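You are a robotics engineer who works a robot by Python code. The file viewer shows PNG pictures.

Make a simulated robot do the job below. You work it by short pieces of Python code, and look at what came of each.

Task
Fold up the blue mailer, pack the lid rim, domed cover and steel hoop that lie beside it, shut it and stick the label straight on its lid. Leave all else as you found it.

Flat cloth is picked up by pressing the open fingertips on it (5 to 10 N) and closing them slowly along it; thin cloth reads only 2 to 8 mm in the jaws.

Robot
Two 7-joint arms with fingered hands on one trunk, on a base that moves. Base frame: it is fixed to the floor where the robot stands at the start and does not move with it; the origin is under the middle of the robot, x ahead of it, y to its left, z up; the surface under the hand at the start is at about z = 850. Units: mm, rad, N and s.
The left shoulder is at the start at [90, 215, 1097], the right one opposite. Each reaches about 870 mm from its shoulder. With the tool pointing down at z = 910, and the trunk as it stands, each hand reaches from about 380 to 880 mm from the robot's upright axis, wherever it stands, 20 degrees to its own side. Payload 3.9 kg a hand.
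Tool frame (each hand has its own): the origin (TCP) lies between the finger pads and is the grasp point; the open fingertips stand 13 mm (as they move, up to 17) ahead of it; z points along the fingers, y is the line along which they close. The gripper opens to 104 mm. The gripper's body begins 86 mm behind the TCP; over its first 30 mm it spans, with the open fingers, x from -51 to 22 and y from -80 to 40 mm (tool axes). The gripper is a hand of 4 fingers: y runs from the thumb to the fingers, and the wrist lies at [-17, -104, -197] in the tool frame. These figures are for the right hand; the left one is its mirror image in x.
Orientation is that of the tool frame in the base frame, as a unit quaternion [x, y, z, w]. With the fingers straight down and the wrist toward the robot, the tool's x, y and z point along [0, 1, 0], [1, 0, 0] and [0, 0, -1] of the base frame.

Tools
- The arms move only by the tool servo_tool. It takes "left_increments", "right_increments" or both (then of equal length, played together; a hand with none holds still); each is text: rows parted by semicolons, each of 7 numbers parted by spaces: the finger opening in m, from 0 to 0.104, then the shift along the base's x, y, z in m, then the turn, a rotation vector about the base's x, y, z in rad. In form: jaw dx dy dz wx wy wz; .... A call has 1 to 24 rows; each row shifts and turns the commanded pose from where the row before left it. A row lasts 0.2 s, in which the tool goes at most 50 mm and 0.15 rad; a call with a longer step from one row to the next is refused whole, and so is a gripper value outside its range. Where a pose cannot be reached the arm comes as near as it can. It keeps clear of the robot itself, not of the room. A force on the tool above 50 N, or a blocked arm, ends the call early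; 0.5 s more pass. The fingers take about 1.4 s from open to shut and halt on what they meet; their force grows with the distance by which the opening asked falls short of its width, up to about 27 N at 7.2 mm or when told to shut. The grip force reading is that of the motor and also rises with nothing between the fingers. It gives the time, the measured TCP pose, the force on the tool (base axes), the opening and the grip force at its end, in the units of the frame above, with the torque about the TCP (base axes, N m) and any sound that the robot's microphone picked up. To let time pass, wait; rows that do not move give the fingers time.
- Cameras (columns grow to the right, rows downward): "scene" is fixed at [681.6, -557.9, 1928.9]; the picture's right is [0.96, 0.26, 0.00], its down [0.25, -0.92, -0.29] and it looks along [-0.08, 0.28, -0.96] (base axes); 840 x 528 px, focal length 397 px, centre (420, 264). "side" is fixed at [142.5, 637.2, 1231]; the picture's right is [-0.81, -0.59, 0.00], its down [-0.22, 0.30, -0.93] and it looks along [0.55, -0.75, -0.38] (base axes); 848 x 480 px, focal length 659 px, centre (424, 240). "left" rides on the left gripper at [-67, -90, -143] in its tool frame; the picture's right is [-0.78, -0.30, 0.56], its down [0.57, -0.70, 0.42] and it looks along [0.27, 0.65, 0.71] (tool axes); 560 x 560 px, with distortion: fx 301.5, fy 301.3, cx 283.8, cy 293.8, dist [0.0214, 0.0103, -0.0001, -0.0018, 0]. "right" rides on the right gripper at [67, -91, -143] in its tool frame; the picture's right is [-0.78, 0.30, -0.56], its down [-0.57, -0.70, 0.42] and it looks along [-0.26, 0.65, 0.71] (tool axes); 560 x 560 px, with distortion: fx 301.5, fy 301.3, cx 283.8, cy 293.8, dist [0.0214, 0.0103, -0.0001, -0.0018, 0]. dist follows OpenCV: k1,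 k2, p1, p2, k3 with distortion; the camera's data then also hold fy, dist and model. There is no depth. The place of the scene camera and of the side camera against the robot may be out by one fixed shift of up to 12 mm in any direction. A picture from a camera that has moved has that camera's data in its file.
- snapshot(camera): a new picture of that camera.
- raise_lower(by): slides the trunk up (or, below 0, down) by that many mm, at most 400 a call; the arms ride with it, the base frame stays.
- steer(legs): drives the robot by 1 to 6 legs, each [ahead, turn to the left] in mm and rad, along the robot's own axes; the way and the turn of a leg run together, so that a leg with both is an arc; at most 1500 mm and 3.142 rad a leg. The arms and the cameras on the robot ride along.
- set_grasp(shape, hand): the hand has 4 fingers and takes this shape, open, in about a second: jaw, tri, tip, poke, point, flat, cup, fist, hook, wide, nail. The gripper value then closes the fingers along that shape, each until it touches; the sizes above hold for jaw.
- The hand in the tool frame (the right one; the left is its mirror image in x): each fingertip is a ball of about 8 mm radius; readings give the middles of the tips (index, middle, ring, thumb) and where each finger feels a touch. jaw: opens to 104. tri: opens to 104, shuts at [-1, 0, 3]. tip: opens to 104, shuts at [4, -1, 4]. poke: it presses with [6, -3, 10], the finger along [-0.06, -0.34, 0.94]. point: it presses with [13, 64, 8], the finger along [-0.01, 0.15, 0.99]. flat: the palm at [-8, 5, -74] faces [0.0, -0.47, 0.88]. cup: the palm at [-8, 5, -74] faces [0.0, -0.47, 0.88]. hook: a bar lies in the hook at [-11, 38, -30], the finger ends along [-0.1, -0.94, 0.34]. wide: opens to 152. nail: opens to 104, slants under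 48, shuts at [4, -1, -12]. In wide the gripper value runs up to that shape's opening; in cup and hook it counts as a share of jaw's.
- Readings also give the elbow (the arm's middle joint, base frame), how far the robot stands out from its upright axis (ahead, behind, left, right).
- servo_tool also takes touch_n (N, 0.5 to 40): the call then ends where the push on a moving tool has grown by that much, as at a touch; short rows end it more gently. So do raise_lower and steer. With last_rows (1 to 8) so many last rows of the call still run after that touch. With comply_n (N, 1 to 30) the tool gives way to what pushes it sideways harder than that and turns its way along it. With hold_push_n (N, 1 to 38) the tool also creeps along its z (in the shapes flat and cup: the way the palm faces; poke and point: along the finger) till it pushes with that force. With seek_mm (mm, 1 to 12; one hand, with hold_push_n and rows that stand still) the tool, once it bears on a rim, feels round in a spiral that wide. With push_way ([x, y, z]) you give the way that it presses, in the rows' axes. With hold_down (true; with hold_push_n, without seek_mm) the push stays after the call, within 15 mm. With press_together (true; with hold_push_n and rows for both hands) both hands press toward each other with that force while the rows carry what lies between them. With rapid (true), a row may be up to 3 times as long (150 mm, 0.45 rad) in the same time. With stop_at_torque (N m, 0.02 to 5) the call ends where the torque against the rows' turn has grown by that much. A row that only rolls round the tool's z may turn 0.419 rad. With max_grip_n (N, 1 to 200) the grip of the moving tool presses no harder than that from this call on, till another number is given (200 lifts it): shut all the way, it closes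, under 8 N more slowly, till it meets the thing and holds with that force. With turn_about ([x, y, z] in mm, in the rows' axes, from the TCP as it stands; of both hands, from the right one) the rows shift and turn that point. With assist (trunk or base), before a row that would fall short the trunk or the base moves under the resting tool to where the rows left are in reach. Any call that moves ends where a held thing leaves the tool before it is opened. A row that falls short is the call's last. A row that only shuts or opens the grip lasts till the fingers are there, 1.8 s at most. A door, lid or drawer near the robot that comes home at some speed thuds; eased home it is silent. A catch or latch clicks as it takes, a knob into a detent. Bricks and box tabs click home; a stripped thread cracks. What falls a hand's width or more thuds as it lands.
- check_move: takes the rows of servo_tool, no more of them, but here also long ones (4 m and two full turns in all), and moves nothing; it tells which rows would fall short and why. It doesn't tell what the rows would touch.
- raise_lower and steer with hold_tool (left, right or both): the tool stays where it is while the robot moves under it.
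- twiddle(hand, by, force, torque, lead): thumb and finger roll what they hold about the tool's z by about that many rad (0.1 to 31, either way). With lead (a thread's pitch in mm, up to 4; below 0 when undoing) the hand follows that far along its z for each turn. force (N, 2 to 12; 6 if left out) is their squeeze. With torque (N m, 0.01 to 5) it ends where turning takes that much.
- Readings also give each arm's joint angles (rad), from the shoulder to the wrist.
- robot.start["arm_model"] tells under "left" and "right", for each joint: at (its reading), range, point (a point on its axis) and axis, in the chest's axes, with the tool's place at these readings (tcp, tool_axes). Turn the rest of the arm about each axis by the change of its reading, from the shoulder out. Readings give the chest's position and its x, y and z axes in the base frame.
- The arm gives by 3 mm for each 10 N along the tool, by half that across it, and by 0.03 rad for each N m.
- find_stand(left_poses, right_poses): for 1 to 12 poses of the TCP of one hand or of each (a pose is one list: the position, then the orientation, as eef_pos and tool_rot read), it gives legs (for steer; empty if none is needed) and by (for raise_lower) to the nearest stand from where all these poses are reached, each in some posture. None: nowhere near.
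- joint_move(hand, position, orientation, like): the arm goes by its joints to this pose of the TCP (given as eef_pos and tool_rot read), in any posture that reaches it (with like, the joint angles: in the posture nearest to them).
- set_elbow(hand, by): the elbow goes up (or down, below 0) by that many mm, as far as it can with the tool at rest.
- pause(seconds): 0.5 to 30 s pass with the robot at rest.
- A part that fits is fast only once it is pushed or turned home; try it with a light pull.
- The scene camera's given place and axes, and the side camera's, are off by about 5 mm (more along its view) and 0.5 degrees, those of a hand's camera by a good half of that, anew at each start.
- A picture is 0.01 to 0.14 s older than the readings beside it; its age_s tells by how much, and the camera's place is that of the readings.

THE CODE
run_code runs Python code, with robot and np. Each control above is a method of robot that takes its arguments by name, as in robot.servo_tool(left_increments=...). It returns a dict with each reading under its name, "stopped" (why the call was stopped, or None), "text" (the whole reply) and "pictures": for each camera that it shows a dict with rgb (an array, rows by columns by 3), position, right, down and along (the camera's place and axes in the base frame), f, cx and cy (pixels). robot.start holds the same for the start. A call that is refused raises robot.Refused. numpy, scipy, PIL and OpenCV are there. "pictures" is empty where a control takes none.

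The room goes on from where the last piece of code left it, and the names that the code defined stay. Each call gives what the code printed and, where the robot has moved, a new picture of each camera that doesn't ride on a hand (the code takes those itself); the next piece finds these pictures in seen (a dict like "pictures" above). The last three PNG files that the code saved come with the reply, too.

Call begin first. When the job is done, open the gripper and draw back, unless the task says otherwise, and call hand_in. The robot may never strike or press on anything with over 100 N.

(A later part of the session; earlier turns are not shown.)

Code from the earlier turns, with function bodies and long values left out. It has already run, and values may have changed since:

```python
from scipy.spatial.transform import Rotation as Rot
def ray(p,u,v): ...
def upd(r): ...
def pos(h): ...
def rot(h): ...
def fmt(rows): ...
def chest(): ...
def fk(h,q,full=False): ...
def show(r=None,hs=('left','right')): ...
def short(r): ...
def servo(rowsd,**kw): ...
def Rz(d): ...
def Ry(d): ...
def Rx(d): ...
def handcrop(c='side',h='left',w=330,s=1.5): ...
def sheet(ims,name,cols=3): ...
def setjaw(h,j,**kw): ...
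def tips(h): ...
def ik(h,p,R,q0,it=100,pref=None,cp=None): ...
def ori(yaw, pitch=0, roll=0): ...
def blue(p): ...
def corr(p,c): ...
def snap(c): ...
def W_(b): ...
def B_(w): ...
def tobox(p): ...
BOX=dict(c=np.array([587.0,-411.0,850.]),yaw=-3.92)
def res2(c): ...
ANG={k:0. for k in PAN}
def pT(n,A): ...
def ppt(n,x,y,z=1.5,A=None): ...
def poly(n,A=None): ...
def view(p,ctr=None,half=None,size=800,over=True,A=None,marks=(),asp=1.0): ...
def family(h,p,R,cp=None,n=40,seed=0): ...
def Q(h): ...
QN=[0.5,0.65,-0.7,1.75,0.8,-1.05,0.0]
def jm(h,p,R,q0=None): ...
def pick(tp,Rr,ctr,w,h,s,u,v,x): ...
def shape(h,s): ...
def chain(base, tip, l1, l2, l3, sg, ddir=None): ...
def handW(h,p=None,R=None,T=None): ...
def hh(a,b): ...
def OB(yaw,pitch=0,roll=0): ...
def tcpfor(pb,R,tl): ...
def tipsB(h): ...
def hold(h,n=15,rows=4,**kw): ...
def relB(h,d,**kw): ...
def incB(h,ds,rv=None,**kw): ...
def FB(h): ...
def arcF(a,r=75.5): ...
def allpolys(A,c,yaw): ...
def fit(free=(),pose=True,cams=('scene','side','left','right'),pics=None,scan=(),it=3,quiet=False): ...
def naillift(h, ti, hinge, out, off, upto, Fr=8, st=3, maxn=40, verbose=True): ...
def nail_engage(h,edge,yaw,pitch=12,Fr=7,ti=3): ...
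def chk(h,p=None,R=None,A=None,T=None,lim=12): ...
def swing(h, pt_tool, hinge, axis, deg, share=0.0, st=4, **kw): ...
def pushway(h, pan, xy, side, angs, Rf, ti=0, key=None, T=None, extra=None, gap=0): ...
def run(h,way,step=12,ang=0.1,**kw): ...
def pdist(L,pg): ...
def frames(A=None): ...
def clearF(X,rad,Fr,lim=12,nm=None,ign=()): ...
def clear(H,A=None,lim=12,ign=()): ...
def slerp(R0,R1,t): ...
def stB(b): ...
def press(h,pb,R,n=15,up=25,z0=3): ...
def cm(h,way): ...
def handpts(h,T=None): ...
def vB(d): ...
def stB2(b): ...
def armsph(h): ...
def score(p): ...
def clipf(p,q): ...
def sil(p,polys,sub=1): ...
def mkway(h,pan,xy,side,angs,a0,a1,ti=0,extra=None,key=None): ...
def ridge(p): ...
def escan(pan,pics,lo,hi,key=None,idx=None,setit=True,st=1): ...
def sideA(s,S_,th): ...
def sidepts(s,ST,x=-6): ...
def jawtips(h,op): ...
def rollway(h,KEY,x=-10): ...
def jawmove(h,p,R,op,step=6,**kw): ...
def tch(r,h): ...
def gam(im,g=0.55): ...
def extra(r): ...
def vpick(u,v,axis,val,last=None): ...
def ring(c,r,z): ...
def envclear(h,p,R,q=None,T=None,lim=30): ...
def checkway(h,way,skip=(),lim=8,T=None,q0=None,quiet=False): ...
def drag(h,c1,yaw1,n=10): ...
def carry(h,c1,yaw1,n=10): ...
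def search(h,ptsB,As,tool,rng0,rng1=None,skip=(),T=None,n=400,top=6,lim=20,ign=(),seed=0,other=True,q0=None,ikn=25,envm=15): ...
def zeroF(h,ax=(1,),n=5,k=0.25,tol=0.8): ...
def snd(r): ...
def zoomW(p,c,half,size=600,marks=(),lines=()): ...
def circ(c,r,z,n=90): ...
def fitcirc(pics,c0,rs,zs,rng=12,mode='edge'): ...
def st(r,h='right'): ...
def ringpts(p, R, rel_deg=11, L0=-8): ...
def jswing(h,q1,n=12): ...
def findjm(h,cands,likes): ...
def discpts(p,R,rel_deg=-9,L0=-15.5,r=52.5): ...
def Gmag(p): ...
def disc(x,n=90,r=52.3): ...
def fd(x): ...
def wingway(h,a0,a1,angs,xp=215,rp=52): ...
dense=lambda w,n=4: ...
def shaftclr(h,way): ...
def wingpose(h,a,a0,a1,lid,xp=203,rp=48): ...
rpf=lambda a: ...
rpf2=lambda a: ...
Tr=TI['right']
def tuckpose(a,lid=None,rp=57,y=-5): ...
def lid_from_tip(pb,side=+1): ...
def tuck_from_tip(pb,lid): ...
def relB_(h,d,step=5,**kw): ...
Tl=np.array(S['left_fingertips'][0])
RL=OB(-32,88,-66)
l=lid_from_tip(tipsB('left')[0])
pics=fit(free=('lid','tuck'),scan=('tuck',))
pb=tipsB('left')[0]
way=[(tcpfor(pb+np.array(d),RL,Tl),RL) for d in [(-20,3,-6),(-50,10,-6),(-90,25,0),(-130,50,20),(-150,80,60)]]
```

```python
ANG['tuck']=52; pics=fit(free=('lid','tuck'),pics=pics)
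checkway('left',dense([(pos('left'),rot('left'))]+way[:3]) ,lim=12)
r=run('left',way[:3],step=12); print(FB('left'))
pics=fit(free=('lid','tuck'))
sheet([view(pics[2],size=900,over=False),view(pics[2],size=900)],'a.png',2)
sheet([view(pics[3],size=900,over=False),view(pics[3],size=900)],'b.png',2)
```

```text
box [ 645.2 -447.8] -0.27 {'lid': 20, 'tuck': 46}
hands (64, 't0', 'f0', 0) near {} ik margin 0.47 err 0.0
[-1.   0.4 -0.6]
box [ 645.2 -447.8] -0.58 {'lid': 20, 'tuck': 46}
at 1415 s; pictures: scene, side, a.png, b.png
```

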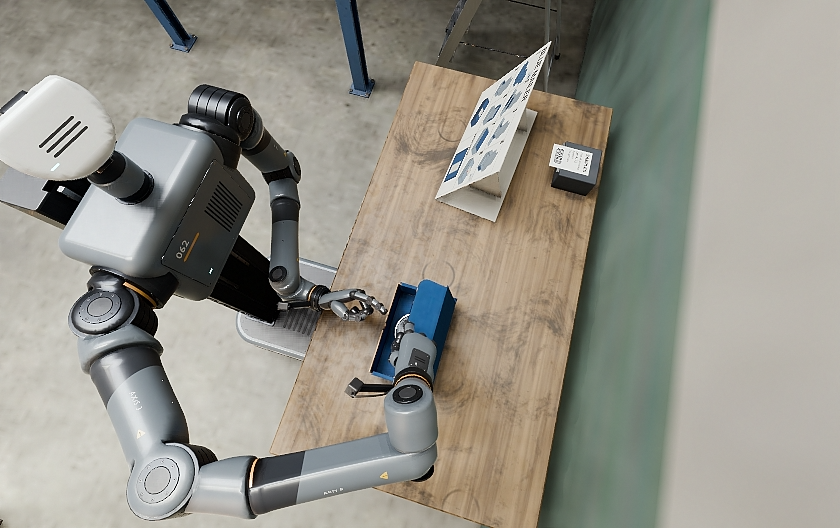

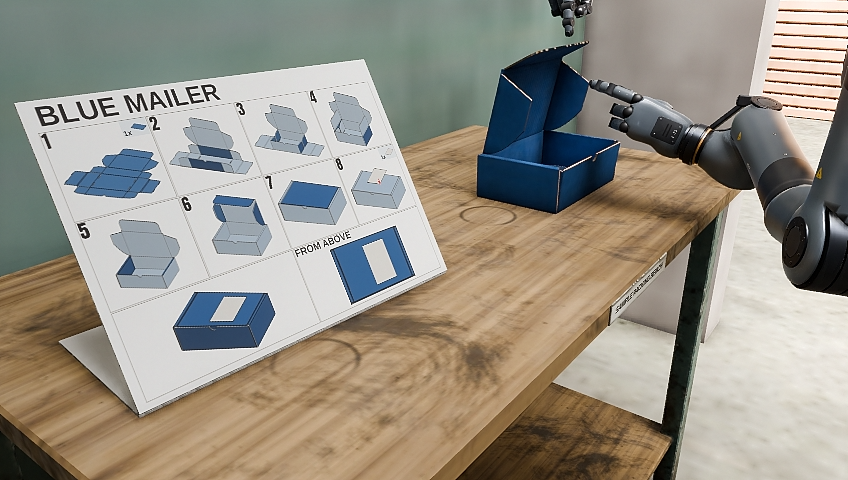

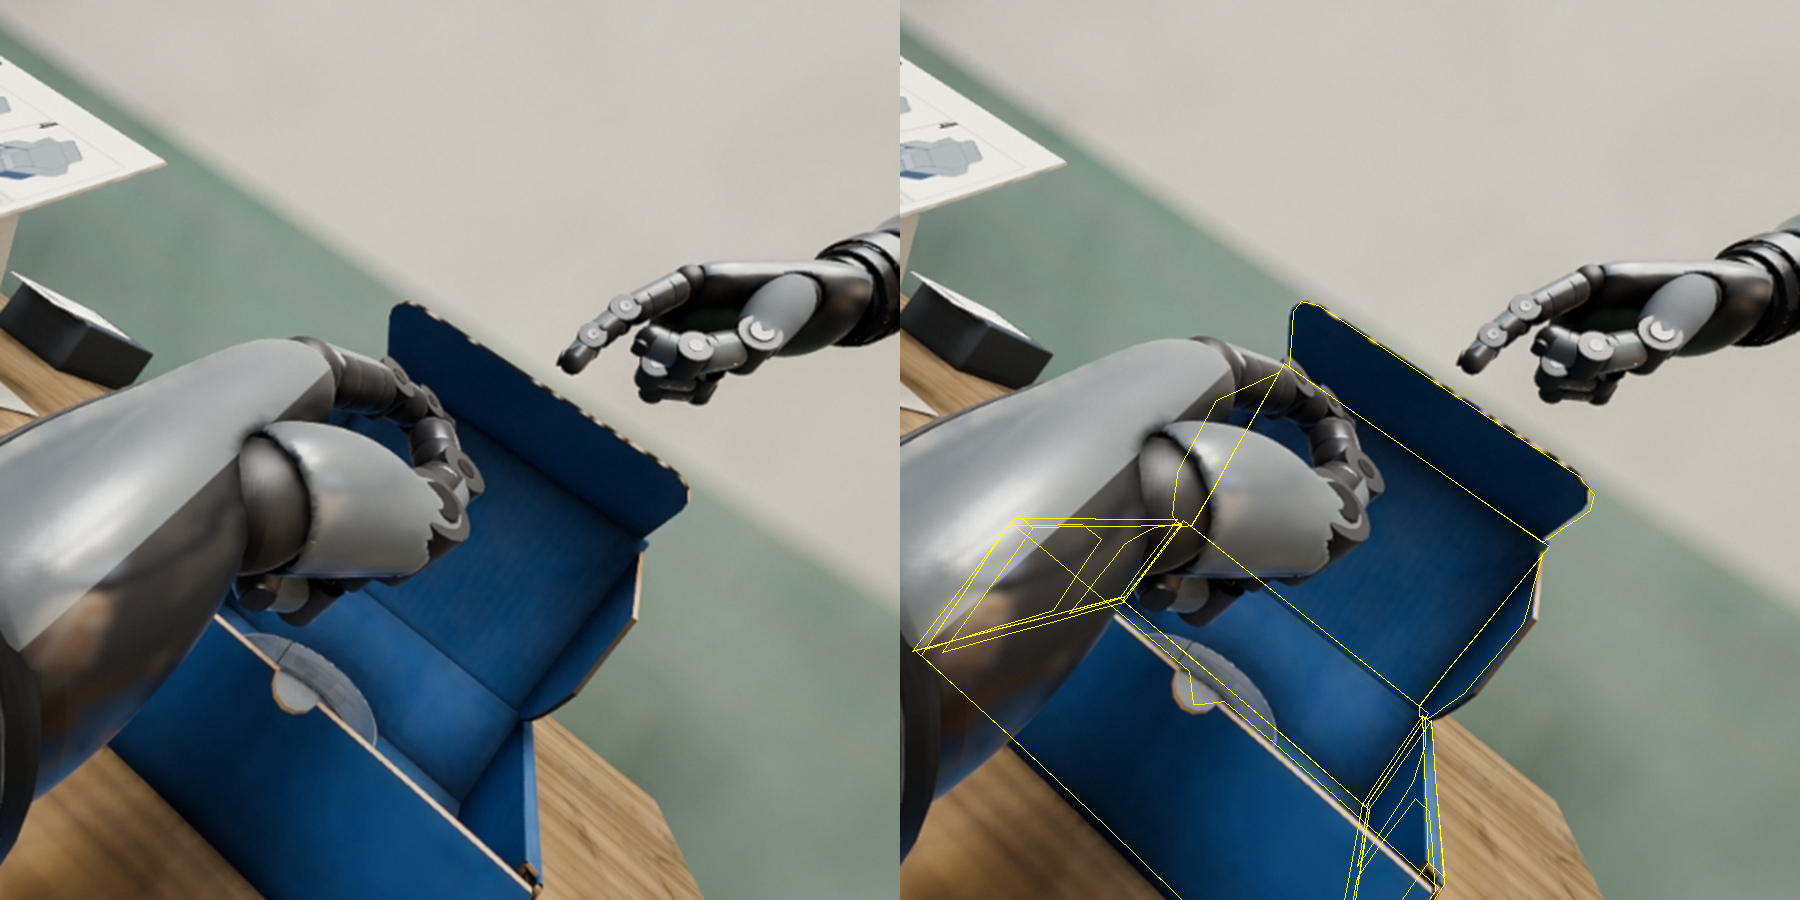

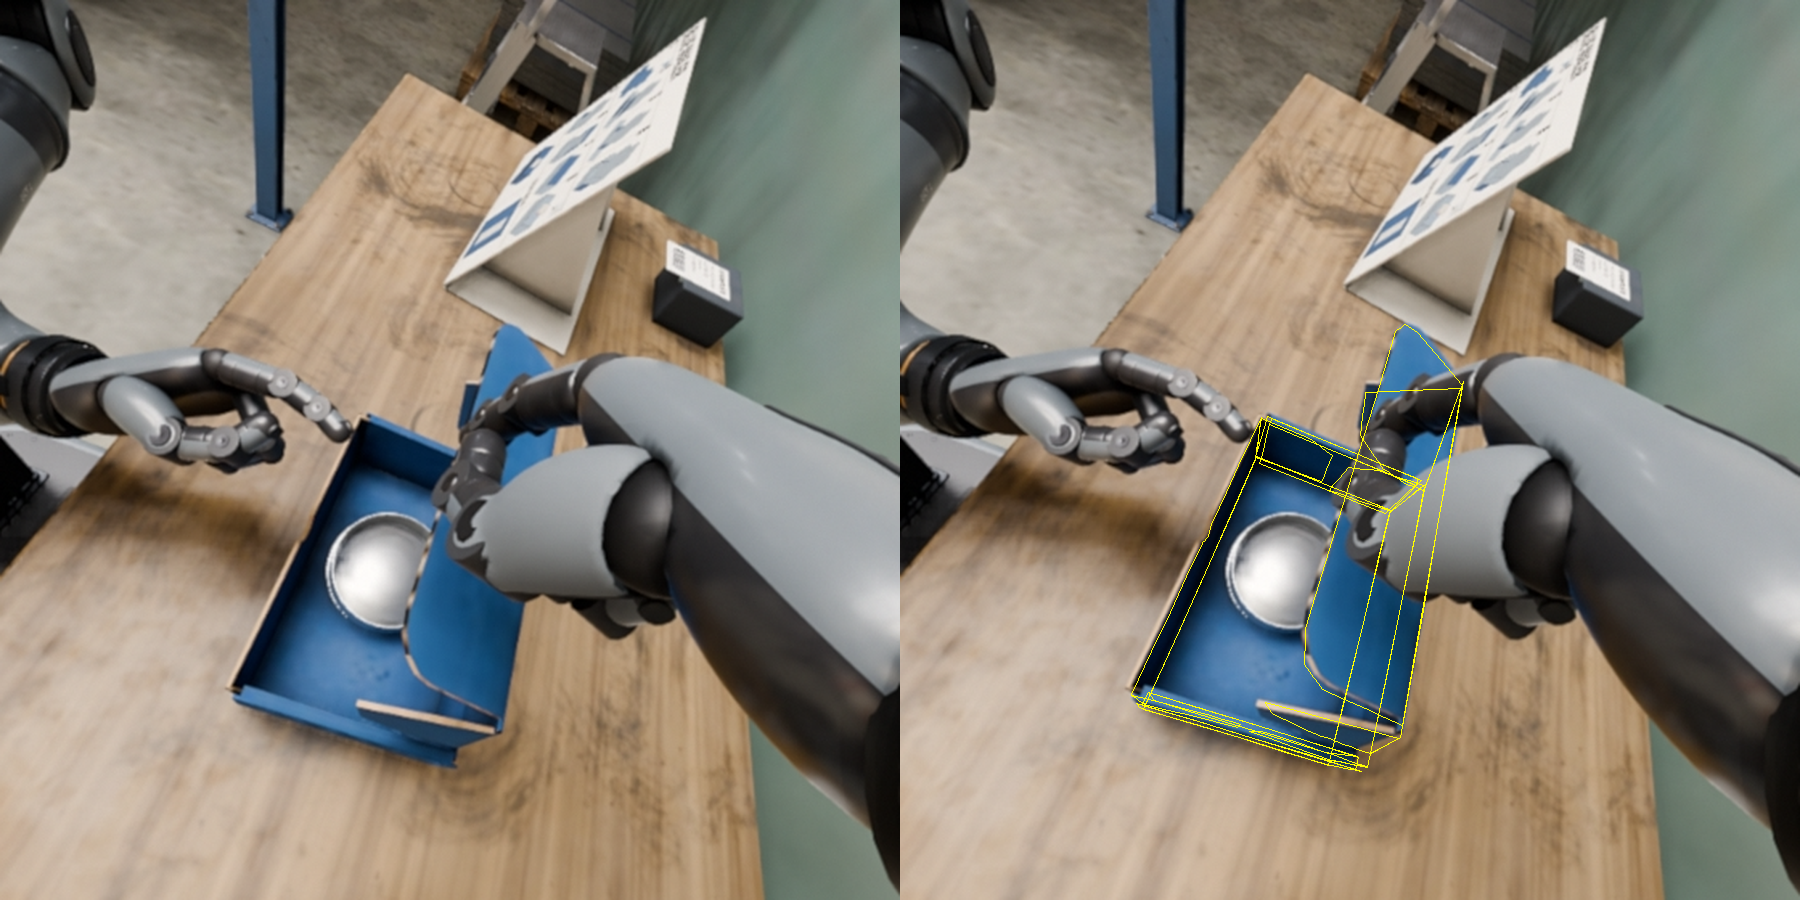

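```python
for i in (2,3): print(B_(pics[i]['position']))
cL=B_(pics[2]['position']); cR=B_(pics[3]['position'])
dL=np.array([0,111.5-cL[1],40]); dR=np.array([-20,-111.5-cR[1],0])
wl=[(pos('left')+Rz(BOX['yaw']).apply(dL),rot('left'))]; wr=[(pos('right')+Rz(BOX['yaw']).apply(dR),rot('right'))]
checkway('left',wl); checkway('right',wr); cm('left',wl); cm('right',wr)
```

```text
[-289.27917934  -31.1570731   184.74448823]
[ -52.53976499 -134.38308168  446.27887866]
hands (168, 't0', 't0', 0) near {} ik margin 0.09 err 0.0
hands (73, 't0', 't0', 0) near {} ik margin 0.71 err 0.0
every row is in reach
left fingertips at the last pose, as now bent (base frame): [[565.0, -286.0, 1089.0], [488.0, -295.0, 1039.0], [487.0, -288.0, 1021.0], [526.0, -296.0, 1081.0]]
every row is in reach
right fingertips at the last pose, as now bent (base frame): [[606.0, -431.0, 1127.0], [635.0, -497.0, 1184.0], [654.0, -502.0, 1185.0], [604.0, -459.0, 1157.0]]
at 1415 s; pictures: scene, side
```

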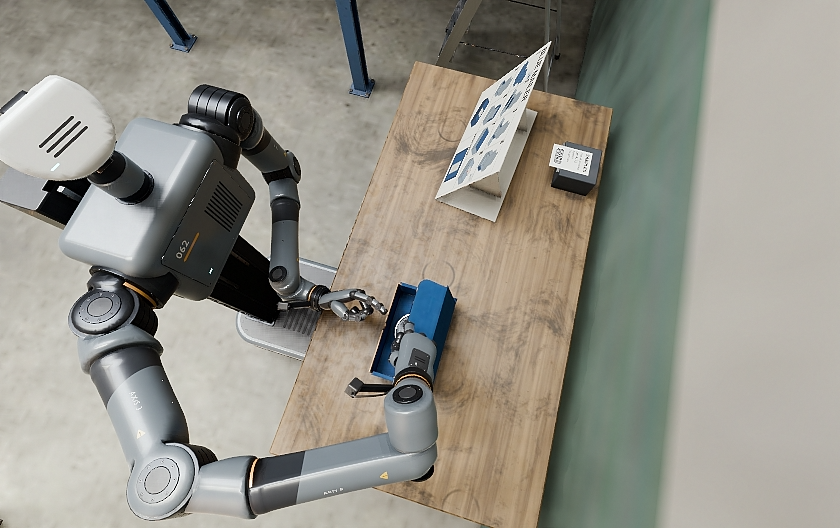

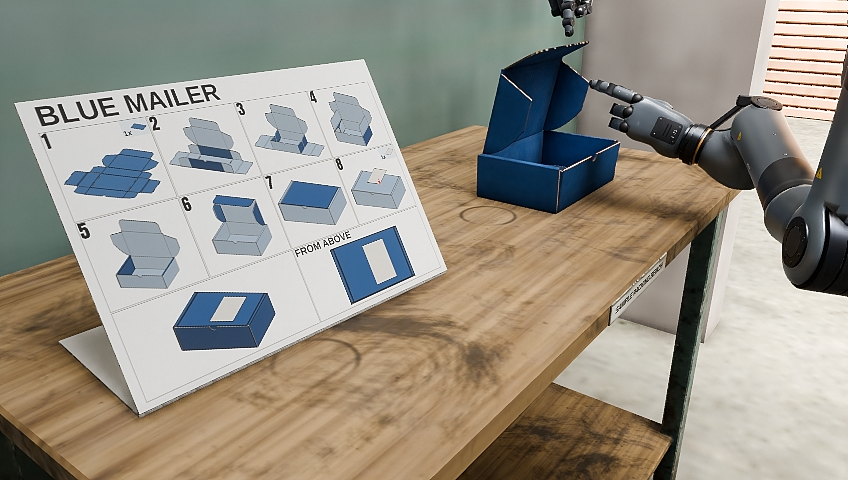

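```python
r=run('right',wr,step=15); r=run('left',wl,step=20)
pics=fit(free=('lid','tuck'))
for i in (2,3): print(B_(pics[i]['position']))
sheet([view(pics[2],(20,111,125),110,900,over=False),view(pics[2],(20,111,125),110,900)],'a.png',2)
sheet([view(pics[3],(10,-111,110),100,900,over=False),view(pics[3],(10,-111,110),100,900)],'b.png',2)
```

```text
box [ 645.7 -447.3] -0.37 {'lid': 20, 'tuck': 46}
[-287.77639311  112.52995849  224.74101377]
[ -72.51302695 -111.87656759  445.48075653]
at 1418 s; pictures: scene, side, a.png, b.png
```

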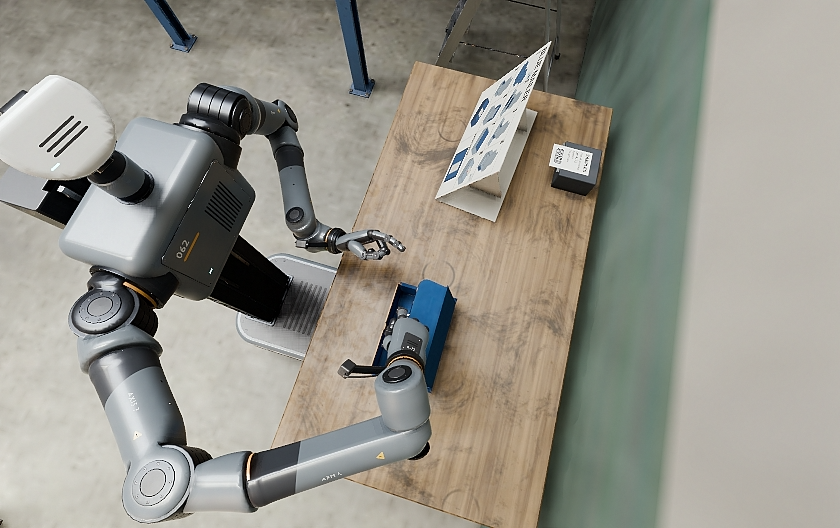

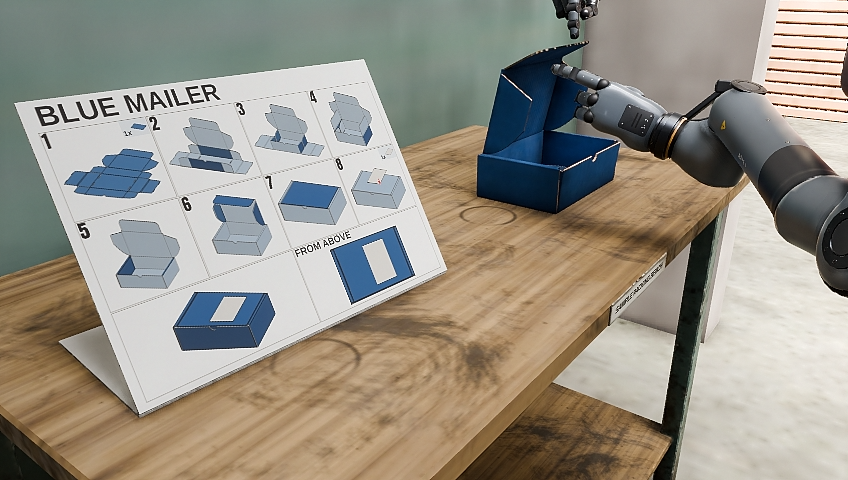

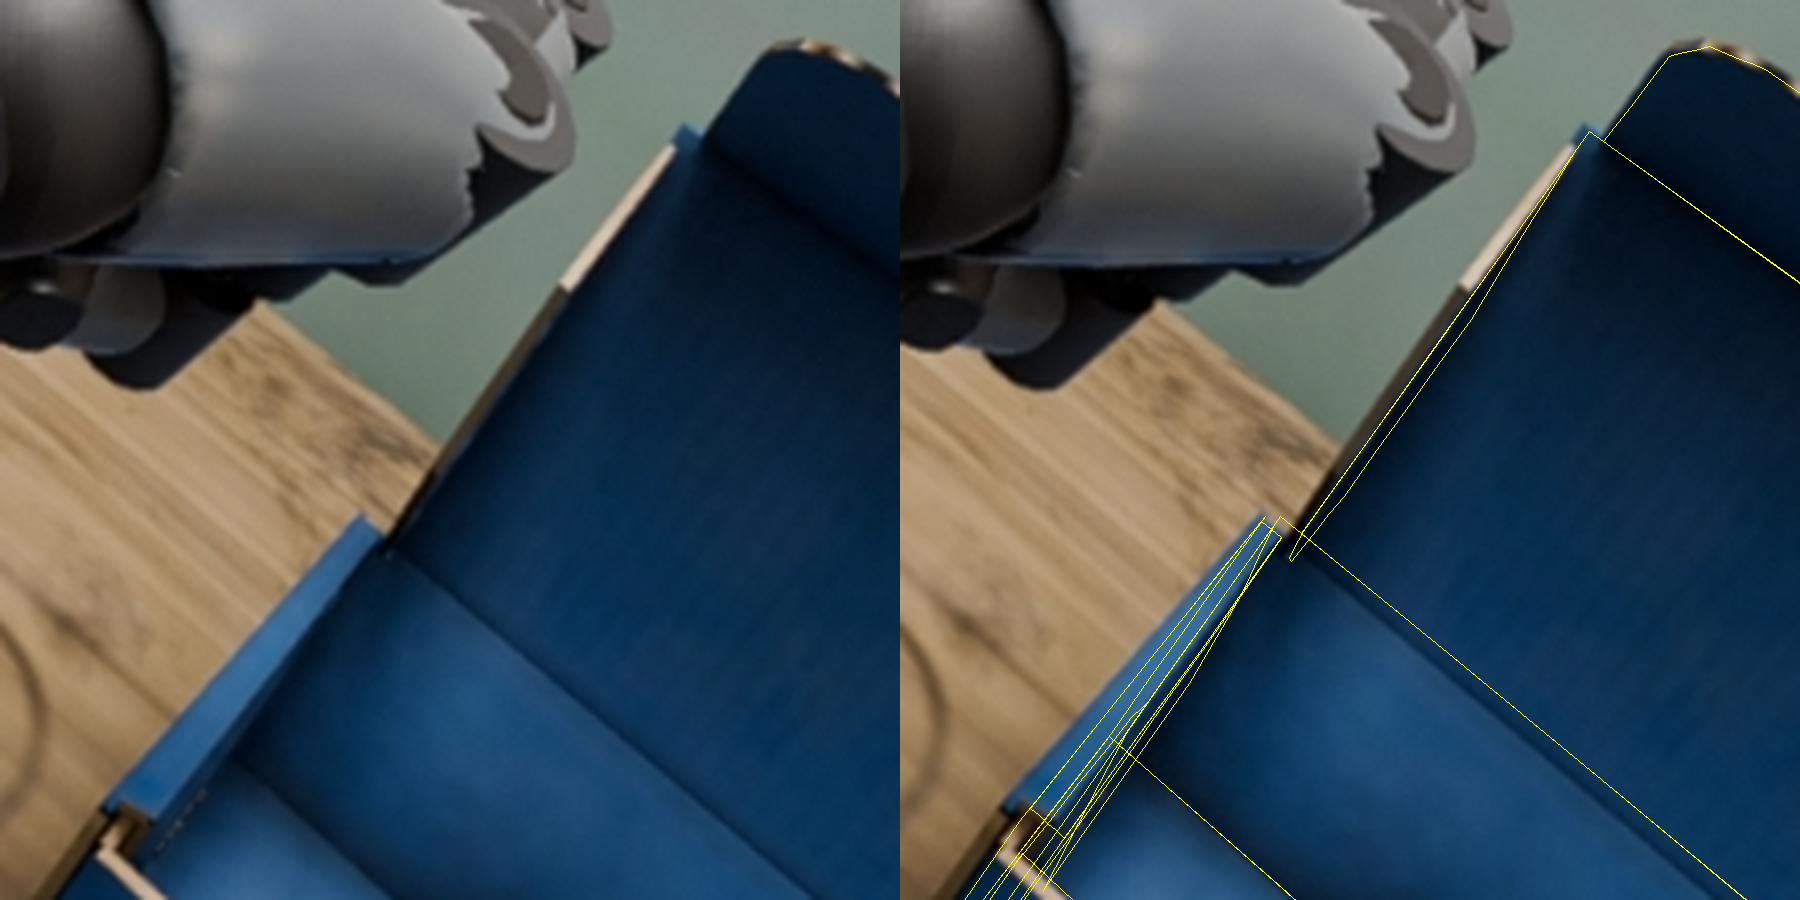

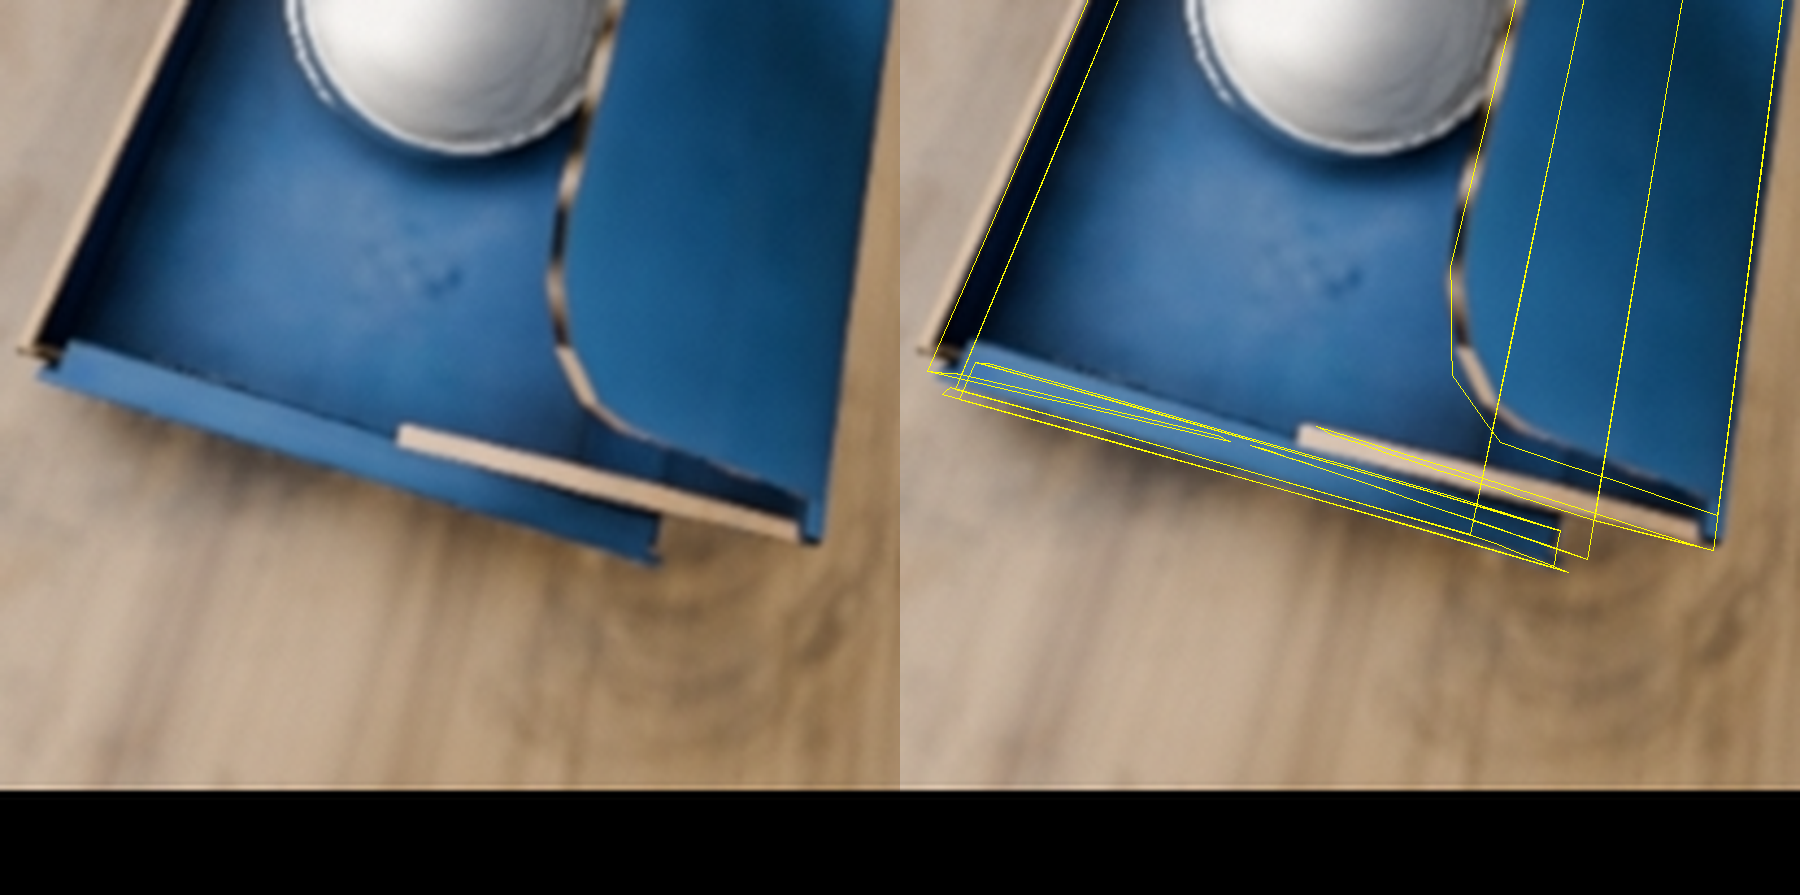

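```python
def pick(u,v,axis,val):
    p,box,s=view.last; uu,vv=u/s+box[0]-0.5,v/s+box[1]-0.5
    d=np.array(ray(p,uu,vv)).ravel()[-3:]; o=B_(p['position']); d=Rz(BOX['yaw']).inv().apply(d); t=(val-o[axis])/d[axis]; return (o+t*d).round(1)
view(pics[2],(20,111,125),110,900)
tipm=ppt('wL',279,176); crm=ppt('wL',296,110); mid=ppt('wL',218,176); print(tipm,crm,mid)
print('wall in front',pick(152,820,0,-74),'back',pick(383,540,0,76),'out front',pick(105,803,0,-77),'out back',pick(362,516,0,78))
print('wing tip outer',pick(558,285,0,tipm[0]),'inner',pick(571,291,0,tipm[0]),'crease outer',pick(670,143,0,crm[0]),'inner',pick(678,150,0,crm[0]),'mid outer',pick(430,468,0,mid[0]))
view(pics[3],(10,-111,110),100,900)
tipm=ppt('wR',279,-176); crm=ppt('wR',296,-110)
print('wall in front',pick(70,340,2,77),'back',pick(660,515,2,77),'out front',pick(40,378,2,77),'out back',pick(660,565,2,77))
print('wing tip outer',pick(398,445,2,tipm[2]),'inner',pick(402,425,2,tipm[2]),'crease outer',pick(797,540,2,crm[2]),'inner',pick(800,522,2,crm[2]))
```

```text
[-15.66025012 107.69663322 181.35641163] [ 43.27085841 110.         215.51514329] [  0.79077241 107.69663322 122.61661373]
wall in front [-74.  117.5  77.4] back [ 76.  113.4  75.4] out front [-77.  125.3  76.5] out back [ 78.  122.3  76.1]
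wing tip outer [-15.7 114.3 179.1] inner [-15.7 111.3 179.8] crease outer [ 43.3 112.3 216.8] inner [ 43.3 109.6 216.6] mid outer [  0.8 114.  125.6]
wall in front [ -77.1 -110.2   77. ] back [  73.  -110.9   77. ] out front [ -80.  -118.6   77. ] out back [  75.3 -120.6   77. ]
wing tip outer [ -17.6 -112.2  181.3] inner [ -17.9 -109.3  181.3] crease outer [  41.8 -109.2  215.5] inner [  41.9 -106.8  215.5]
at 1418 s; pictures: none, as the robot has not moved
```

```python
ANG['wL']=88; ANG['wR']=87
TRJ=[(20,46),(28,52),(32,60),(34,71),(37,82),(42,92),(50,99),(60,101),(68,101),(74,99)]
def closeway(trj,cs,ce,r0=58,y=0):
    way=[]; th0=trj[0][0]+trj[0][1]; th1=68+101
    for l,a in trj:
        s=np.clip((l+a-th0)/(th1-th0),0,1); c=np.array(cs)+(np.array(ce)-np.array(cs))*s; R_=OB(*c)
        rp=r0-8.5*np.radians(l+a-th0-(cs[2]-c[2])); A_={'lid':l,'tuck':a}
        way.append((tcpfor(ppt('tuck',303+rp,y,-7.5,A_),R_,Tr),R_,A_,rp))
    return way
for ce in [(82,-3,-10),(82,-3,-20),(82,-3,-30),(70,0,-30),(60,10,-30),(82,10,-30)]:
    w=closeway(TRJ,(82,-3,6),ce); print(ce,[round(x[3]) for x in w][-1],[s[0] for s in shaftclr('right',w)],shaftclr('right',w)[-1][1]); checkway('right',w,skip=('t0',))
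print(chest if not callable(chest) else chest())
out=search('left',[np.array([93,5,52.])],[{'lid':20,'tuck':46}],Tl,[(-90,-30),(-25,40),(-40,20)],skip=('t0',),n=500,other=None)
```

```text
(82, -3, -10) 44 [15, 15, 15, 15, 15, 7.1, -1.1, -2.5, -3.0, -6.1] tuck:f1
hands (137, 'th', 'f0', 6) near {'tuck': (-6.1, 'f1', 9), 'lid': (-4.6, 'f1', 9)} ik margin 0.69 err 0.0
(82, -3, -20) 46 [15, 15, 15, 15, 15, 13.4, 4.7, -0.3, -1.7, -1.3] lid:f2
hands (134, 'th', 'f0', 6) near {'lid': (-1.7, 'f2', 8), 'tuck': (-0.2, 'f2', 8)} ik margin 0.58 err 0.0
(82, -3, -30) 47 [15, 15, 15, 15, 15, 15, 11.7, 6.0, 3.1, 0.9] lid:f2
hands (132, 'th', 'f0', 6) near {'lid': (0.9, 'f2', 9), 'tuck': (1.5, 'f2', 9)} ik margin 0.47 err 0.0
(70, 0, -30) 47 [15, 15, 15, 15, 15, 15, 15, 11.4, 8.0, 5.0] tuck:f2
hands (131, 'th', 'f0', 6) near {'lid': (6.0, 'f2', 9), 'tuck': (5.0, 'f2', 9)} ik margin 0.35 err 0.0
(60, 10, -30) 47 [15, 15, 15, 15, 15, 15, 15, 15, 13.0, 9.9] tuck:f2
hands (134, 'th', 'f0', 6) near {} ik margin 0.34 err 0.0
(82, 10, -30) 47 [15, 15, 15, 15, 15, 13.6, 4.1, -3.4, -7.6, -9.4] lid:f2
hands (138, 'th', 'f0', 5) near {'lid': (-9.4, 'f2', 9), 'tuck': (-8.0, 'f2', 9)} ik margin 0.55 err 0.0
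(array([  76.8, -377.9, 1250.8]), array([[ 9.998e-01,  1.960e-02,  1.000e-04],
       [-1.960e-02,  9.998e-01,  2.000e-04],
       [ 0.000e+00, -2.000e-04,  1.000e+00]]))
  feasible 113 0
at 1418 s; pictures: none, as the robot has not moved
```

```python
r=relB_('right',(-45,0,15),step=15)
r=upd(robot.steer(legs=[[50,0]])); print(r['stopped'],chest()[0],pos('left'),pos('right'))
pics=fit(free=('lid','tuck'))
out=search('left',[np.array([93,5,52.])],[{'lid':20,'tuck':46}],Tl,[(-90,-30),(-25,45),(-40,20)],skip=('t0',),n=500,other=None,ikn=60)
for ce in [(82,-15,-8),(70,-10,-8),(70,-20,-8),(60,-10,-8),(60,-10,-15)]:
    w=closeway(TRJ,(82,-3,6),ce); print(ce,[round(x[3]) for x in w][-1],[s[0] for s in shaftclr('right',w)],shaftclr('right',w)[-1][1]); checkway('right',w,skip=('t0',))
```

```text
None [ 126.8 -379.6 1249.4] [ 586.6 -329.6 1051.9] [ 616.7 -495.  1145.3]
box [ 646.1 -447.3] -0.37 {'lid': 20, 'tuck': 46}
  clr 5.2 ik 0.62 [-90. -24.  -9.] [-90. -24.  -9.]
  clr 4.8 ik 0.64 [-82. -11. -18.] [-82. -11. -18.]
  clr 4.5 ik 0.64 [-70. -21. -20.] [-70. -21. -20.]
  clr 4.4 ik 0.66 [-73. -24. -16.] [-73. -24. -16.]
  clr 4.3 ik 0.67 [-85.  -9. -15.] [-85.  -9. -15.]
  clr 4.3 ik 0.68 [-86.  -8. -14.] [-86.  -8. -14.]
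  feasible 107 29
(82, -15, -8) 44 [15, 15, 15, 15, 15, 11.5, 4.9, 3.7, -0.6, -2.7] lid:f1
hands (115, 'th', 'f0', 5) near {'lid': (-2.7, 'f1', 9), 'tuck': (-2.4, 'f1', 9)} ik margin 0.43 err 0.0
(70, -10, -8) 44 [15, 15, 15, 15, 15, 12.1, 3.6, -1.1, -2.1, -1.8] lid:f2
hands (117, 'th', 'f0', 5) near {'lid': (-2.1, 'f2', 8), 'tuck': (-0.7, 'f2', 7)} ik margin 0.19 err 0.0
(70, -20, -8) 44 [15, 15, 15, 15, 15, 14.0, 8.2, 4.6, 3.2, 1.8] tuck:f0
hands (112, 'th', 'f0', 6) near {'tuck': (0.7, 'f0', 9), 'lid': (2.6, 'f1', 9)} ik margin 0.07 err 0.0
(60, -10, -8) 44 [15, 15, 15, 15, 15, 14.7, 8.1, 2.5, -0.4, -2.5] lid:f2
hands (117, 'th', 'f0', 5) near {'tuck': (-2.1, 'f2', 9), 'lid': (-2.5, 'f2', 9)} ik margin 0.00 err 3.8
(60, -10, -15) 45 [15, 15, 15, 15, 15, 15, 12.0, 8.6, 5.8, 3.4] tuck:f2
hands (115, 'th', 'f0', 5) near {'tuck': (2.7, 'f0', 9), 'lid': (3.7, 'f2', 9)} ik margin 0.02 err 0.0
at 1421 s; pictures: scene, side
```

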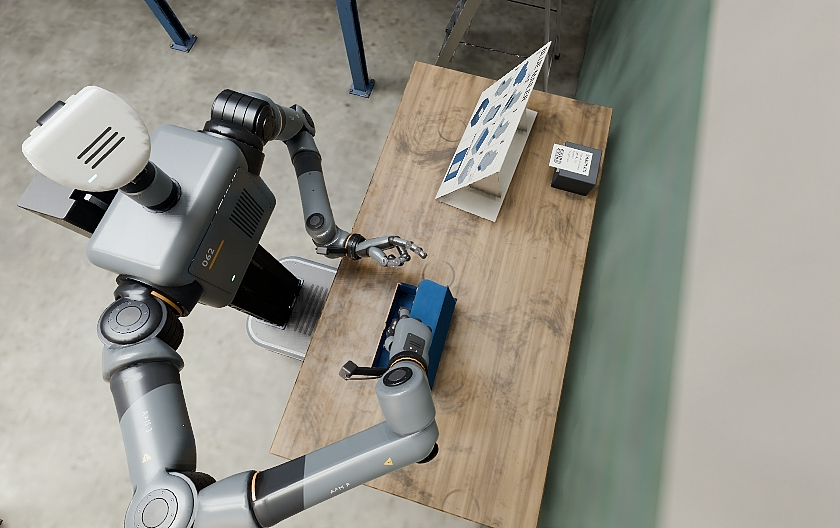

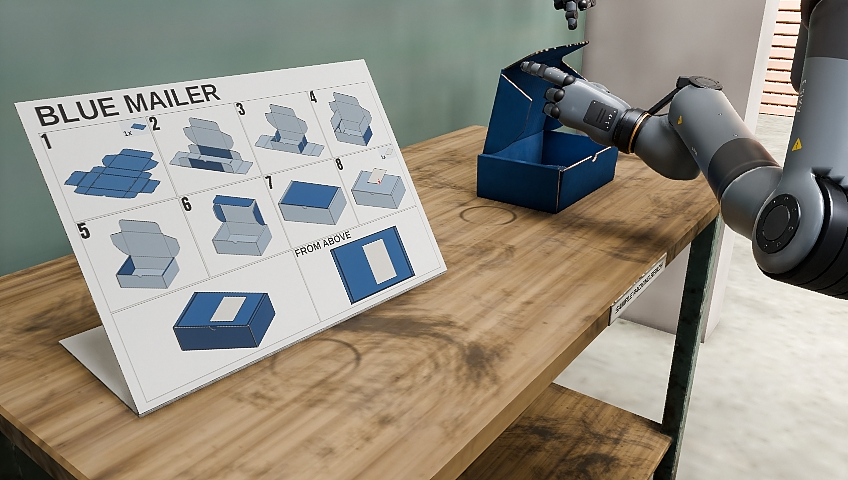

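```python
TRJ=[(20,46),(28,52),(32,60),(34,71),(37,82),(42,92),(50,98),(60,100),(68,100),(74,98),(79,95)]
for r0,ce in [(48,(82,-8,-12)),(48,(85,-3,-15)),(46,(88,-8,-8))]:
    w=closeway(TRJ,(82,-3,6),ce,r0); print(ce,[round(x[3]) for x in w][-1],[s[0] for s in shaftclr('right',w)],shaftclr('right',w)[-1][1]); checkway('right',w,skip=('t0',))
pts,rad,nm=handpts('right')
for n in ('f1','f2','t1','t2','t3','th'):
    X=B_(w[-1][0]+w[-1][1].apply(pts[nm==n])); i=X[:,2].argmin(); print(n,(X[i]-B_(w[-1][0]+w[-1][1].apply(Tr))).round())
RS=OB(-80,-8,-20)
stopB=np.array([93,3,55.])
wl=[(tcpfor(np.array(p),R_,Tl),R_) for p,R_ in [((-20,190,230),slerp(RL,RS,0.4)),((90,175,200),slerp(RL,RS,0.8)),((135,120,150),RS),((125,3,70),RS),((100,3,55),RS)]]
checkway('left',dense([(pos('left'),rot('left'))]+wl),lim=15); cm('left',wl); print(tipsB('left')[0],Q('left'))
```

```text
(82, -8, -12) 35 [15, 15, 15, 15, 15, 15, 11.5, 8.7, 5.9, 4.4, 3.6] lid:f1
hands (117, 'th', 'f0', 6) near {'tuck': (3.7, 'f0', 10), 'lid': (3.6, 'f1', 10)} ik margin 0.48 err 0.0
(85, -3, -15) 35 [15, 15, 15, 15, 15, 14.5, 9.8, 6.9, 3.7, 2.2, 1.3] lid:f1
hands (120, 'th', 'f0', 6) near {'lid': (1.3, 'f1', 10), 'tuck': (1.7, 'f1', 10)} ik margin 0.48 err 0.0
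(88, -8, -8) 32 [15, 15, 15, 15, 15, 15, 11.3, 7.0, 5.0, 4.4, 4.3] lid:f1
hands (118, 'th', 'f0', 6) near {'lid': (4.3, 'f1', 10), 'tuck': (3.0, 'f0', 10)} ik margin 0.58 err 0.0
f1 [ 17. -34.  46.]
f2 [ 39. -43.  48.]
t1 [ 15. -60.  51.]
t2 [ 34. -68.  59.]
t3 [-10. -30.  30.]
th [ -8. -48.  35.]
hands (130, 't0', 'th', 0) near {'card': (13, 'wrist', 7), 'B': (10.1, 't0', 19), 'lid': (10.1, 't3', 19)} ik margin 0.00 err 175.9
left hand would fall short: row 4 (row 4: the arm is stretched; short by 83.0 mm and 0.0 rad; another posture of the arm reaches the last pose; with assist the robot looks for a place from which the rows are in reach)
left fingertips at the last pose, as now bent (base frame): [[746.0, -444.0, 906.0], [780.0, -376.0, 958.0], [799.0, -371.0, 957.0], [746.0, -415.0, 936.0]]
[-29.7 158.4 239.2] [-0.18   0.663 -0.808  2.428  1.747  0.946 -0.454]
at 1421 s; pictures: scene, side
```

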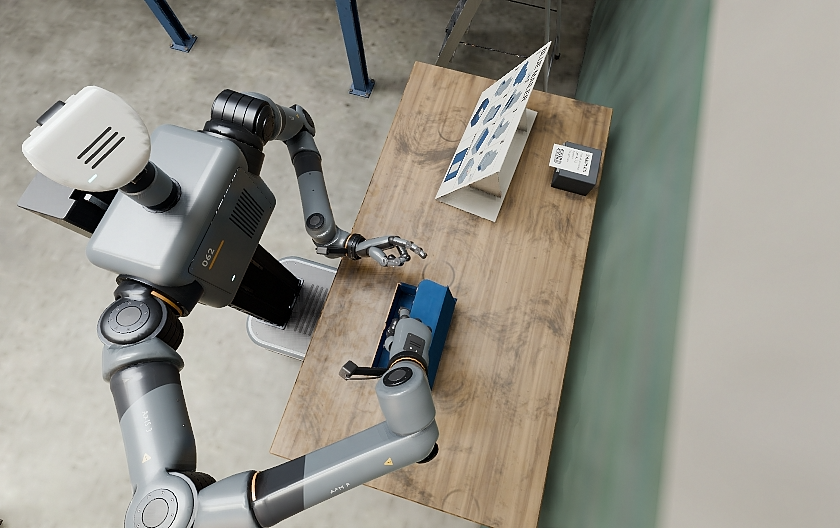

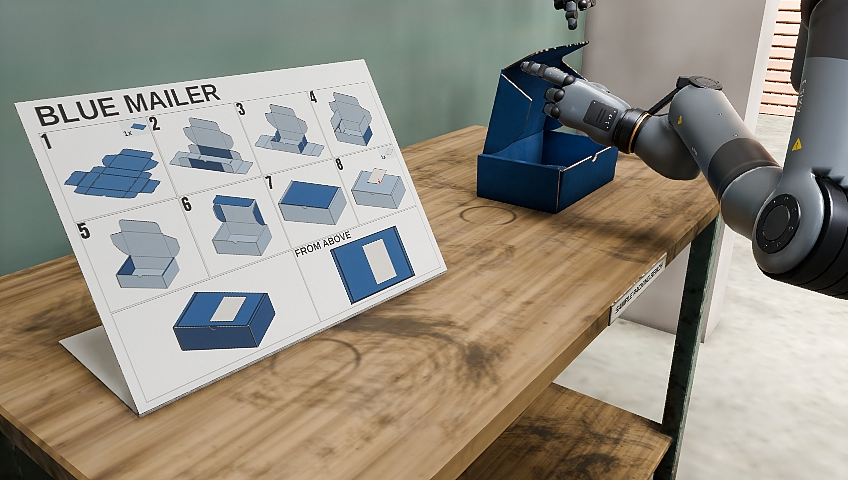

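```python
print(QN)
for RS_ in [OB(-80,-8,-20),OB(-60,10,-20),OB(-70,20,-25)]:
    for pb in [(93,3,55),(125,3,70),(135,120,150),(60,170,200)]:
        q,e,m,el=ik('left',tcpfor(np.array(pb),RS_,Tl),RS_,np.array(QN),120); print(pb,q.round(2),round(e,1),round(m,2),el.round())
```

```text
[0.5, 0.65, -0.7, 1.75, 0.8, -1.05, 0.0]
(93, 3, 55) [ 1.18  0.29 -0.9   0.75  1.66 -1.41 -0.78] 0.0 0.6 [ 495. -165. 1166.]
(125, 3, 70) [ 1.43  0.03 -0.77  0.1   1.61 -1.46 -1.07] 22.8 0.06 [ 493. -256. 1221.]
(135, 120, 150) [ 1.36  0.4  -0.8   0.47  1.7  -1.66 -0.98] 0.0 0.35 [ 510. -152. 1229.]
(60, 170, 200) [ 1.19  0.95 -0.93  1.34  2.02 -1.56 -0.67] 0.0 0.45 [ 457.    4. 1236.]
(93, 3, 55) [ 0.66  0.54 -0.69  1.49  1.4  -0.98 -0.31] 0.0 0.94 [ 410.  -53. 1067.]
(125, 3, 70) [ 0.75  0.49 -0.66  1.34  1.44 -1.03 -0.37] 0.0 0.89 [ 431.  -72. 1081.]
(135, 120, 150) [ 0.76  0.74 -0.5   1.43  1.64 -1.22 -0.43] 0.0 0.79 [ 422.   -8. 1118.]
(60, 170, 200) [ 0.54  0.99 -0.33  1.81  1.76 -1.24 -0.31] 0.0 0.7 [ 358.   61. 1131.]
(93, 3, 55) [ 0.65  0.39 -0.49  1.25  1.58 -1.13 -0.67] 0.0 0.79 [ 411.  -88. 1052.]
(125, 3, 70) [ 0.77  0.34 -0.45  1.07  1.59 -1.17 -0.73] 0.0 0.75 [ 437. -109. 1074.]
(135, 120, 150) [ 0.77  0.59 -0.35  1.18  1.75 -1.36 -0.69] 0.0 0.65 [ 434.  -41. 1104.]
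(60, 170, 200) [ 0.53  0.84 -0.23  1.62  1.87 -1.37 -0.53] 0.0 0.64 [ 367.   34. 1100.]
at 1421 s; pictures: none, as the robot has not moved
```

```python
for o in [(-60,10,-20),(-65,0,-15),(-65,5,-8),(-60,0,-10),(-55,-5,-15),(-70,0,-12)]:
    R_=OB(*o); w_=[(tcpfor(np.array([92,3,55.]),R_,Tl),R_)]; print(o,end=' '); checkway('left',w_,skip=('t0',),lim=20,q0=np.array(QN))
RS=OB(-62,0,-14)
p1=tcpfor(np.array([-20,190,270.]),RS,Tl)
for o in findjm('left',[(p1,RS)],[np.array(QN),np.array([0.54,0.99,-0.33,1.81,1.76,-1.24,-0.31])]): print(o[:5],o[7].round(2),o[8].round())
q1=ik('left',p1,RS,np.array([0.54,0.99,-0.33,1.81,1.76,-1.24,-0.31]))[0]
c,A_=chest(); q0=Q('left'); sw=[]
for t in np.linspace(0,1,13):
    P_,Rm=fk('left',q0+(q1-q0)*t,True)[:2]; sw.append((c+A_@P_,Rot.from_matrix(A_@Rm)))
print(np.array([B_(s[0]) for s in sw]).round()); checkway('left',sw,lim=60)
```

```text
(-60, 10, -20) hands (146, 't0', 'cam', 0) near {'B': (-6.7, 'f1', 0), 'lid': (-14.0, 'th', 0), 'eBL': (16.1, 't2', 0), 'bL': (16.8, 'th', 0), 'IL': (16.5, 'th', 0), 'wL': (-9.0, 'th', 0)} ik margin 0.93 err 0.0
(-65, 0, -15) hands (124, 't0', 'cam', 0) near {'B': (-5.3, 't3', 0), 'lid': (-11.8, 'th', 0), 'tuck': (17.4, 'cam', 0), 'wL': (2.6, 'cam', 0)} ik margin 0.88 err 0.0
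(-65, 5, -8) hands (131, 't0', 'cam', 0) near {'B': (-4.0, 't3', 0), 'lid': (-14.0, 'th', 0), 'wL': (-5.1, 'palm', 0)} ik margin 0.97 err 0.0
(-60, 0, -10) hands (108, 't0', 'cam', 0) near {'B': (-2.5, 't3', 0), 'lid': (-14.0, 'th', 0), 'tuck': (14.9, 'wrist', 0), 'wL': (-4.3, 'palm', 0)} ik margin 0.95 err 0.0
(-55, -5, -15) hands (93, 't0', 'cam', 0) near {'B': (-1.6, 't3', 0), 'lid': (-14.0, 'th', 0), 'tuck': (-4.4, 'cam', 0), 'wL': (2.0, 'wrist', 0)} ik margin 0.89 err 0.0
(-70, 0, -12) hands (129, 't0', 'cam', 0) near {'B': (-5.1, 't3', 0), 'lid': (-10.0, 'th', 0), 'tuck': (19.6, 'cam', 0), 'wL': (5.5, 'cam', 0)} ik margin 0.87 err 0.0
(0, 66, np.float64(933.0), np.float64(687.0), np.float64(-6.0)) [ 0.57  1.32 -0.26  2.09  1.94 -1.33 -0.18] [ 328.  105. 1212.]
(0, 66, np.float64(933.0), np.float64(687.0), np.float64(-6.0)) [ 0.57  1.32 -0.26  2.09  1.94 -1.33 -0.18] [ 328.  105. 1212.]
[[-60. 117. 202.]
 [-49.  94. 210.]
 [-43.  76. 214.]
 [-39.  63. 214.]
 [-38.  56. 212.]
 [-37.  58. 208.]
 [-36.  67. 204.]
 [-34.  83. 202.]
 [-33. 107. 204.]
 [-32. 137. 211.]
 [-31. 171. 223.]
 [-33. 210. 242.]
 [-38. 251. 267.]]
hands (37, 't0', 't0', 5) near {'tuck': (-8.0, 't0', 7), 'lid': (28.5, 'f2', 7), 'wL': (13.9, 'f2', 6)} ik margin 0.09 err 0.0
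at 1421 s; pictures: none, as the robot has not moved
```

```python
QL=np.array([0.8,0.5,-0.7,1.2,1.5,-1.2,-0.5])
for y in (0,50):
    print('y',y); out=search('left',[np.array([93,y,55.])],[{'lid':20,'tuck':46}],Tl,[(-100,-55),(-25,45),(-45,10)],skip=('t0','f0'),n=500,other=None,ikn=60,q0=QL,lim=12)
def swingchk(h,p0,R0,p1,R1,like,q0=None):
    q0=ik(h,p0,R0,Q(h) if q0 is None else q0)[0]; q1,e,m,el=ik(h,p1,R1,like); c,A_=chest(); sw=[]
    for t in np.linspace(0,1,13):
        P_,Rm=fk(h,q0+(q1-q0)*t,True)[:2]; sw.append((c+A_@P_,Rot.from_matrix(A_@Rm)))
    print('q1',q1.round(2),round(e,1),round(m,2),end=' '); checkway(h,sw,lim=70,q0=q0); return q1
```

```text
y 0
  feasible 274 0
y 50
  clr 12 ik 0.48 [-99. -17. -11.] [-99. -17. -11.]
  clr 12 ik 0.39 [-95. -24. -13.] [-95. -24. -13.]
  feasible 290 2
at 1421 s; pictures: none, as the robot has not moved
```

```python
pts,rad,nm=handpts('left'); k=~np.isin(nm,['t0']); res=[]
for y in (10,50,80):
  for yaw in (-95,-85,-75,-65):
    for pit in (-15,0,15,30,45):
      for roll in (-35,-20,-5):
        R_=OB(yaw,pit,roll); p=tcpfor(np.array([92,y,55.]),R_,Tl); H=(p+R_.apply(pts[k]),rad[k],nm[k])
        c=clear(H,None,10); c0_=min([(10,'')]+[(v[0],n+v[1]) for n,v in c.items()])
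        if c0_[0]<2.5: continue
        q,e,m,el=ik('left',p,R_,QL,60)
        if e<1: res.append((round(m,2),c0_,y,yaw,pit,roll,round(q[3],2),round((H[0][:,2]-H[1]).min()-850)))
res.sort(reverse=True)
for y in (10,50,80):
    for r_ in [r_ for r_ in res if r_[2]==y][:6]: print(r_)
```

```text
(np.float64(0.58), (2.8, 'lidt3'), 10, -75, -15, -20, np.float64(0.8), 60)
(np.float64(0.57), (2.8, 'lidt3'), 50, -75, -15, -20, np.float64(0.9), 60)
(np.float64(0.56), (2.8, 'lidt3'), 80, -75, -15, -20, np.float64(0.94), 60)
(np.float64(0.45), (6.7, 'Bf0'), 80, -85, -15, -20, np.float64(0.57), 60)
(np.float64(0.33), (4.9, 'lidt3'), 80, -65, -15, -35, np.float64(0.36), 57)
at 1421 s; pictures: none, as the robot has not moved
```

```python
RS=OB(-77,-15,-20)
RM=OB(-55,5,-20)
for p0b,p1b in [((-60,260,260),(-20,200,260)),((-70,280,280),(-40,200,280)),((-80,250,330),(-40,190,300))]:
    p0=tcpfor(np.array(p0b),RL,Tl); p1=tcpfor(np.array(p1b),RM,Tl)
    checkway('left',[(p0,RL)]); q1=swingchk('left',p0,RL,p1,RM,np.array([0.54,0.99,-0.33,1.81,1.76,-1.24,-0.31]))
wl=[(tcpfor(np.array(p),R_,Tl),R_) for p,R_ in [((-20,200,260),RM),((70,175,190),slerp(RM,RS,0.6)),((106,140,110),RS),((104,10,58),RS),((98,10,55),RS)]]
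checkway('left',dense(wl),lim=15,q0=q1,skip=('t0',))
```

```text
hands (222, 't0', 'th', 0) near {} ik margin 0.00 err 92.2
q1 [ 0.32  1.25 -0.05  2.14  1.89 -1.27 -0.09] 0.0 0.37 hands (120, 't0', 't0', 7) near {'lid': (36.1, 't0', 7), 'tuck': (19.4, 't0', 7), 'wL': (34.2, 't0', 7)} ik margin 0.00 err 1.0
hands (240, 'f0', 'th', 0) near {} ik margin 0.00 err 164.1
q1 [ 0.26  1.28  0.05  2.21  1.94 -1.29 -0.05] 0.0 0.31 hands (130, 'f0', 't0', 8) near {'lid': (60.0, 't0', 7), 'tuck': (42.7, 't0', 8), 'wL': (62.6, 't0', 7)} ik margin 0.00 err 1.9
hands (212, 'f0', 'th', 0) near {} ik margin 0.00 err 363.1
q1 [ 0.32  1.29  0.04  2.21  1.96 -1.3  -0.  ] 0.0 0.3 hands (133, 'f0', 't0', 10) near {'tuck': (69.8, 't0', 9)} ik margin 0.00 err 0.0
hands (133, 'f0', 'cam', 15) near {'B': (10.4, 't3', 15), 'lid': (9.5, 't3', 15)} ik margin 0.33 err 0.3
at 1421 s; pictures: none, as the robot has not moved
```

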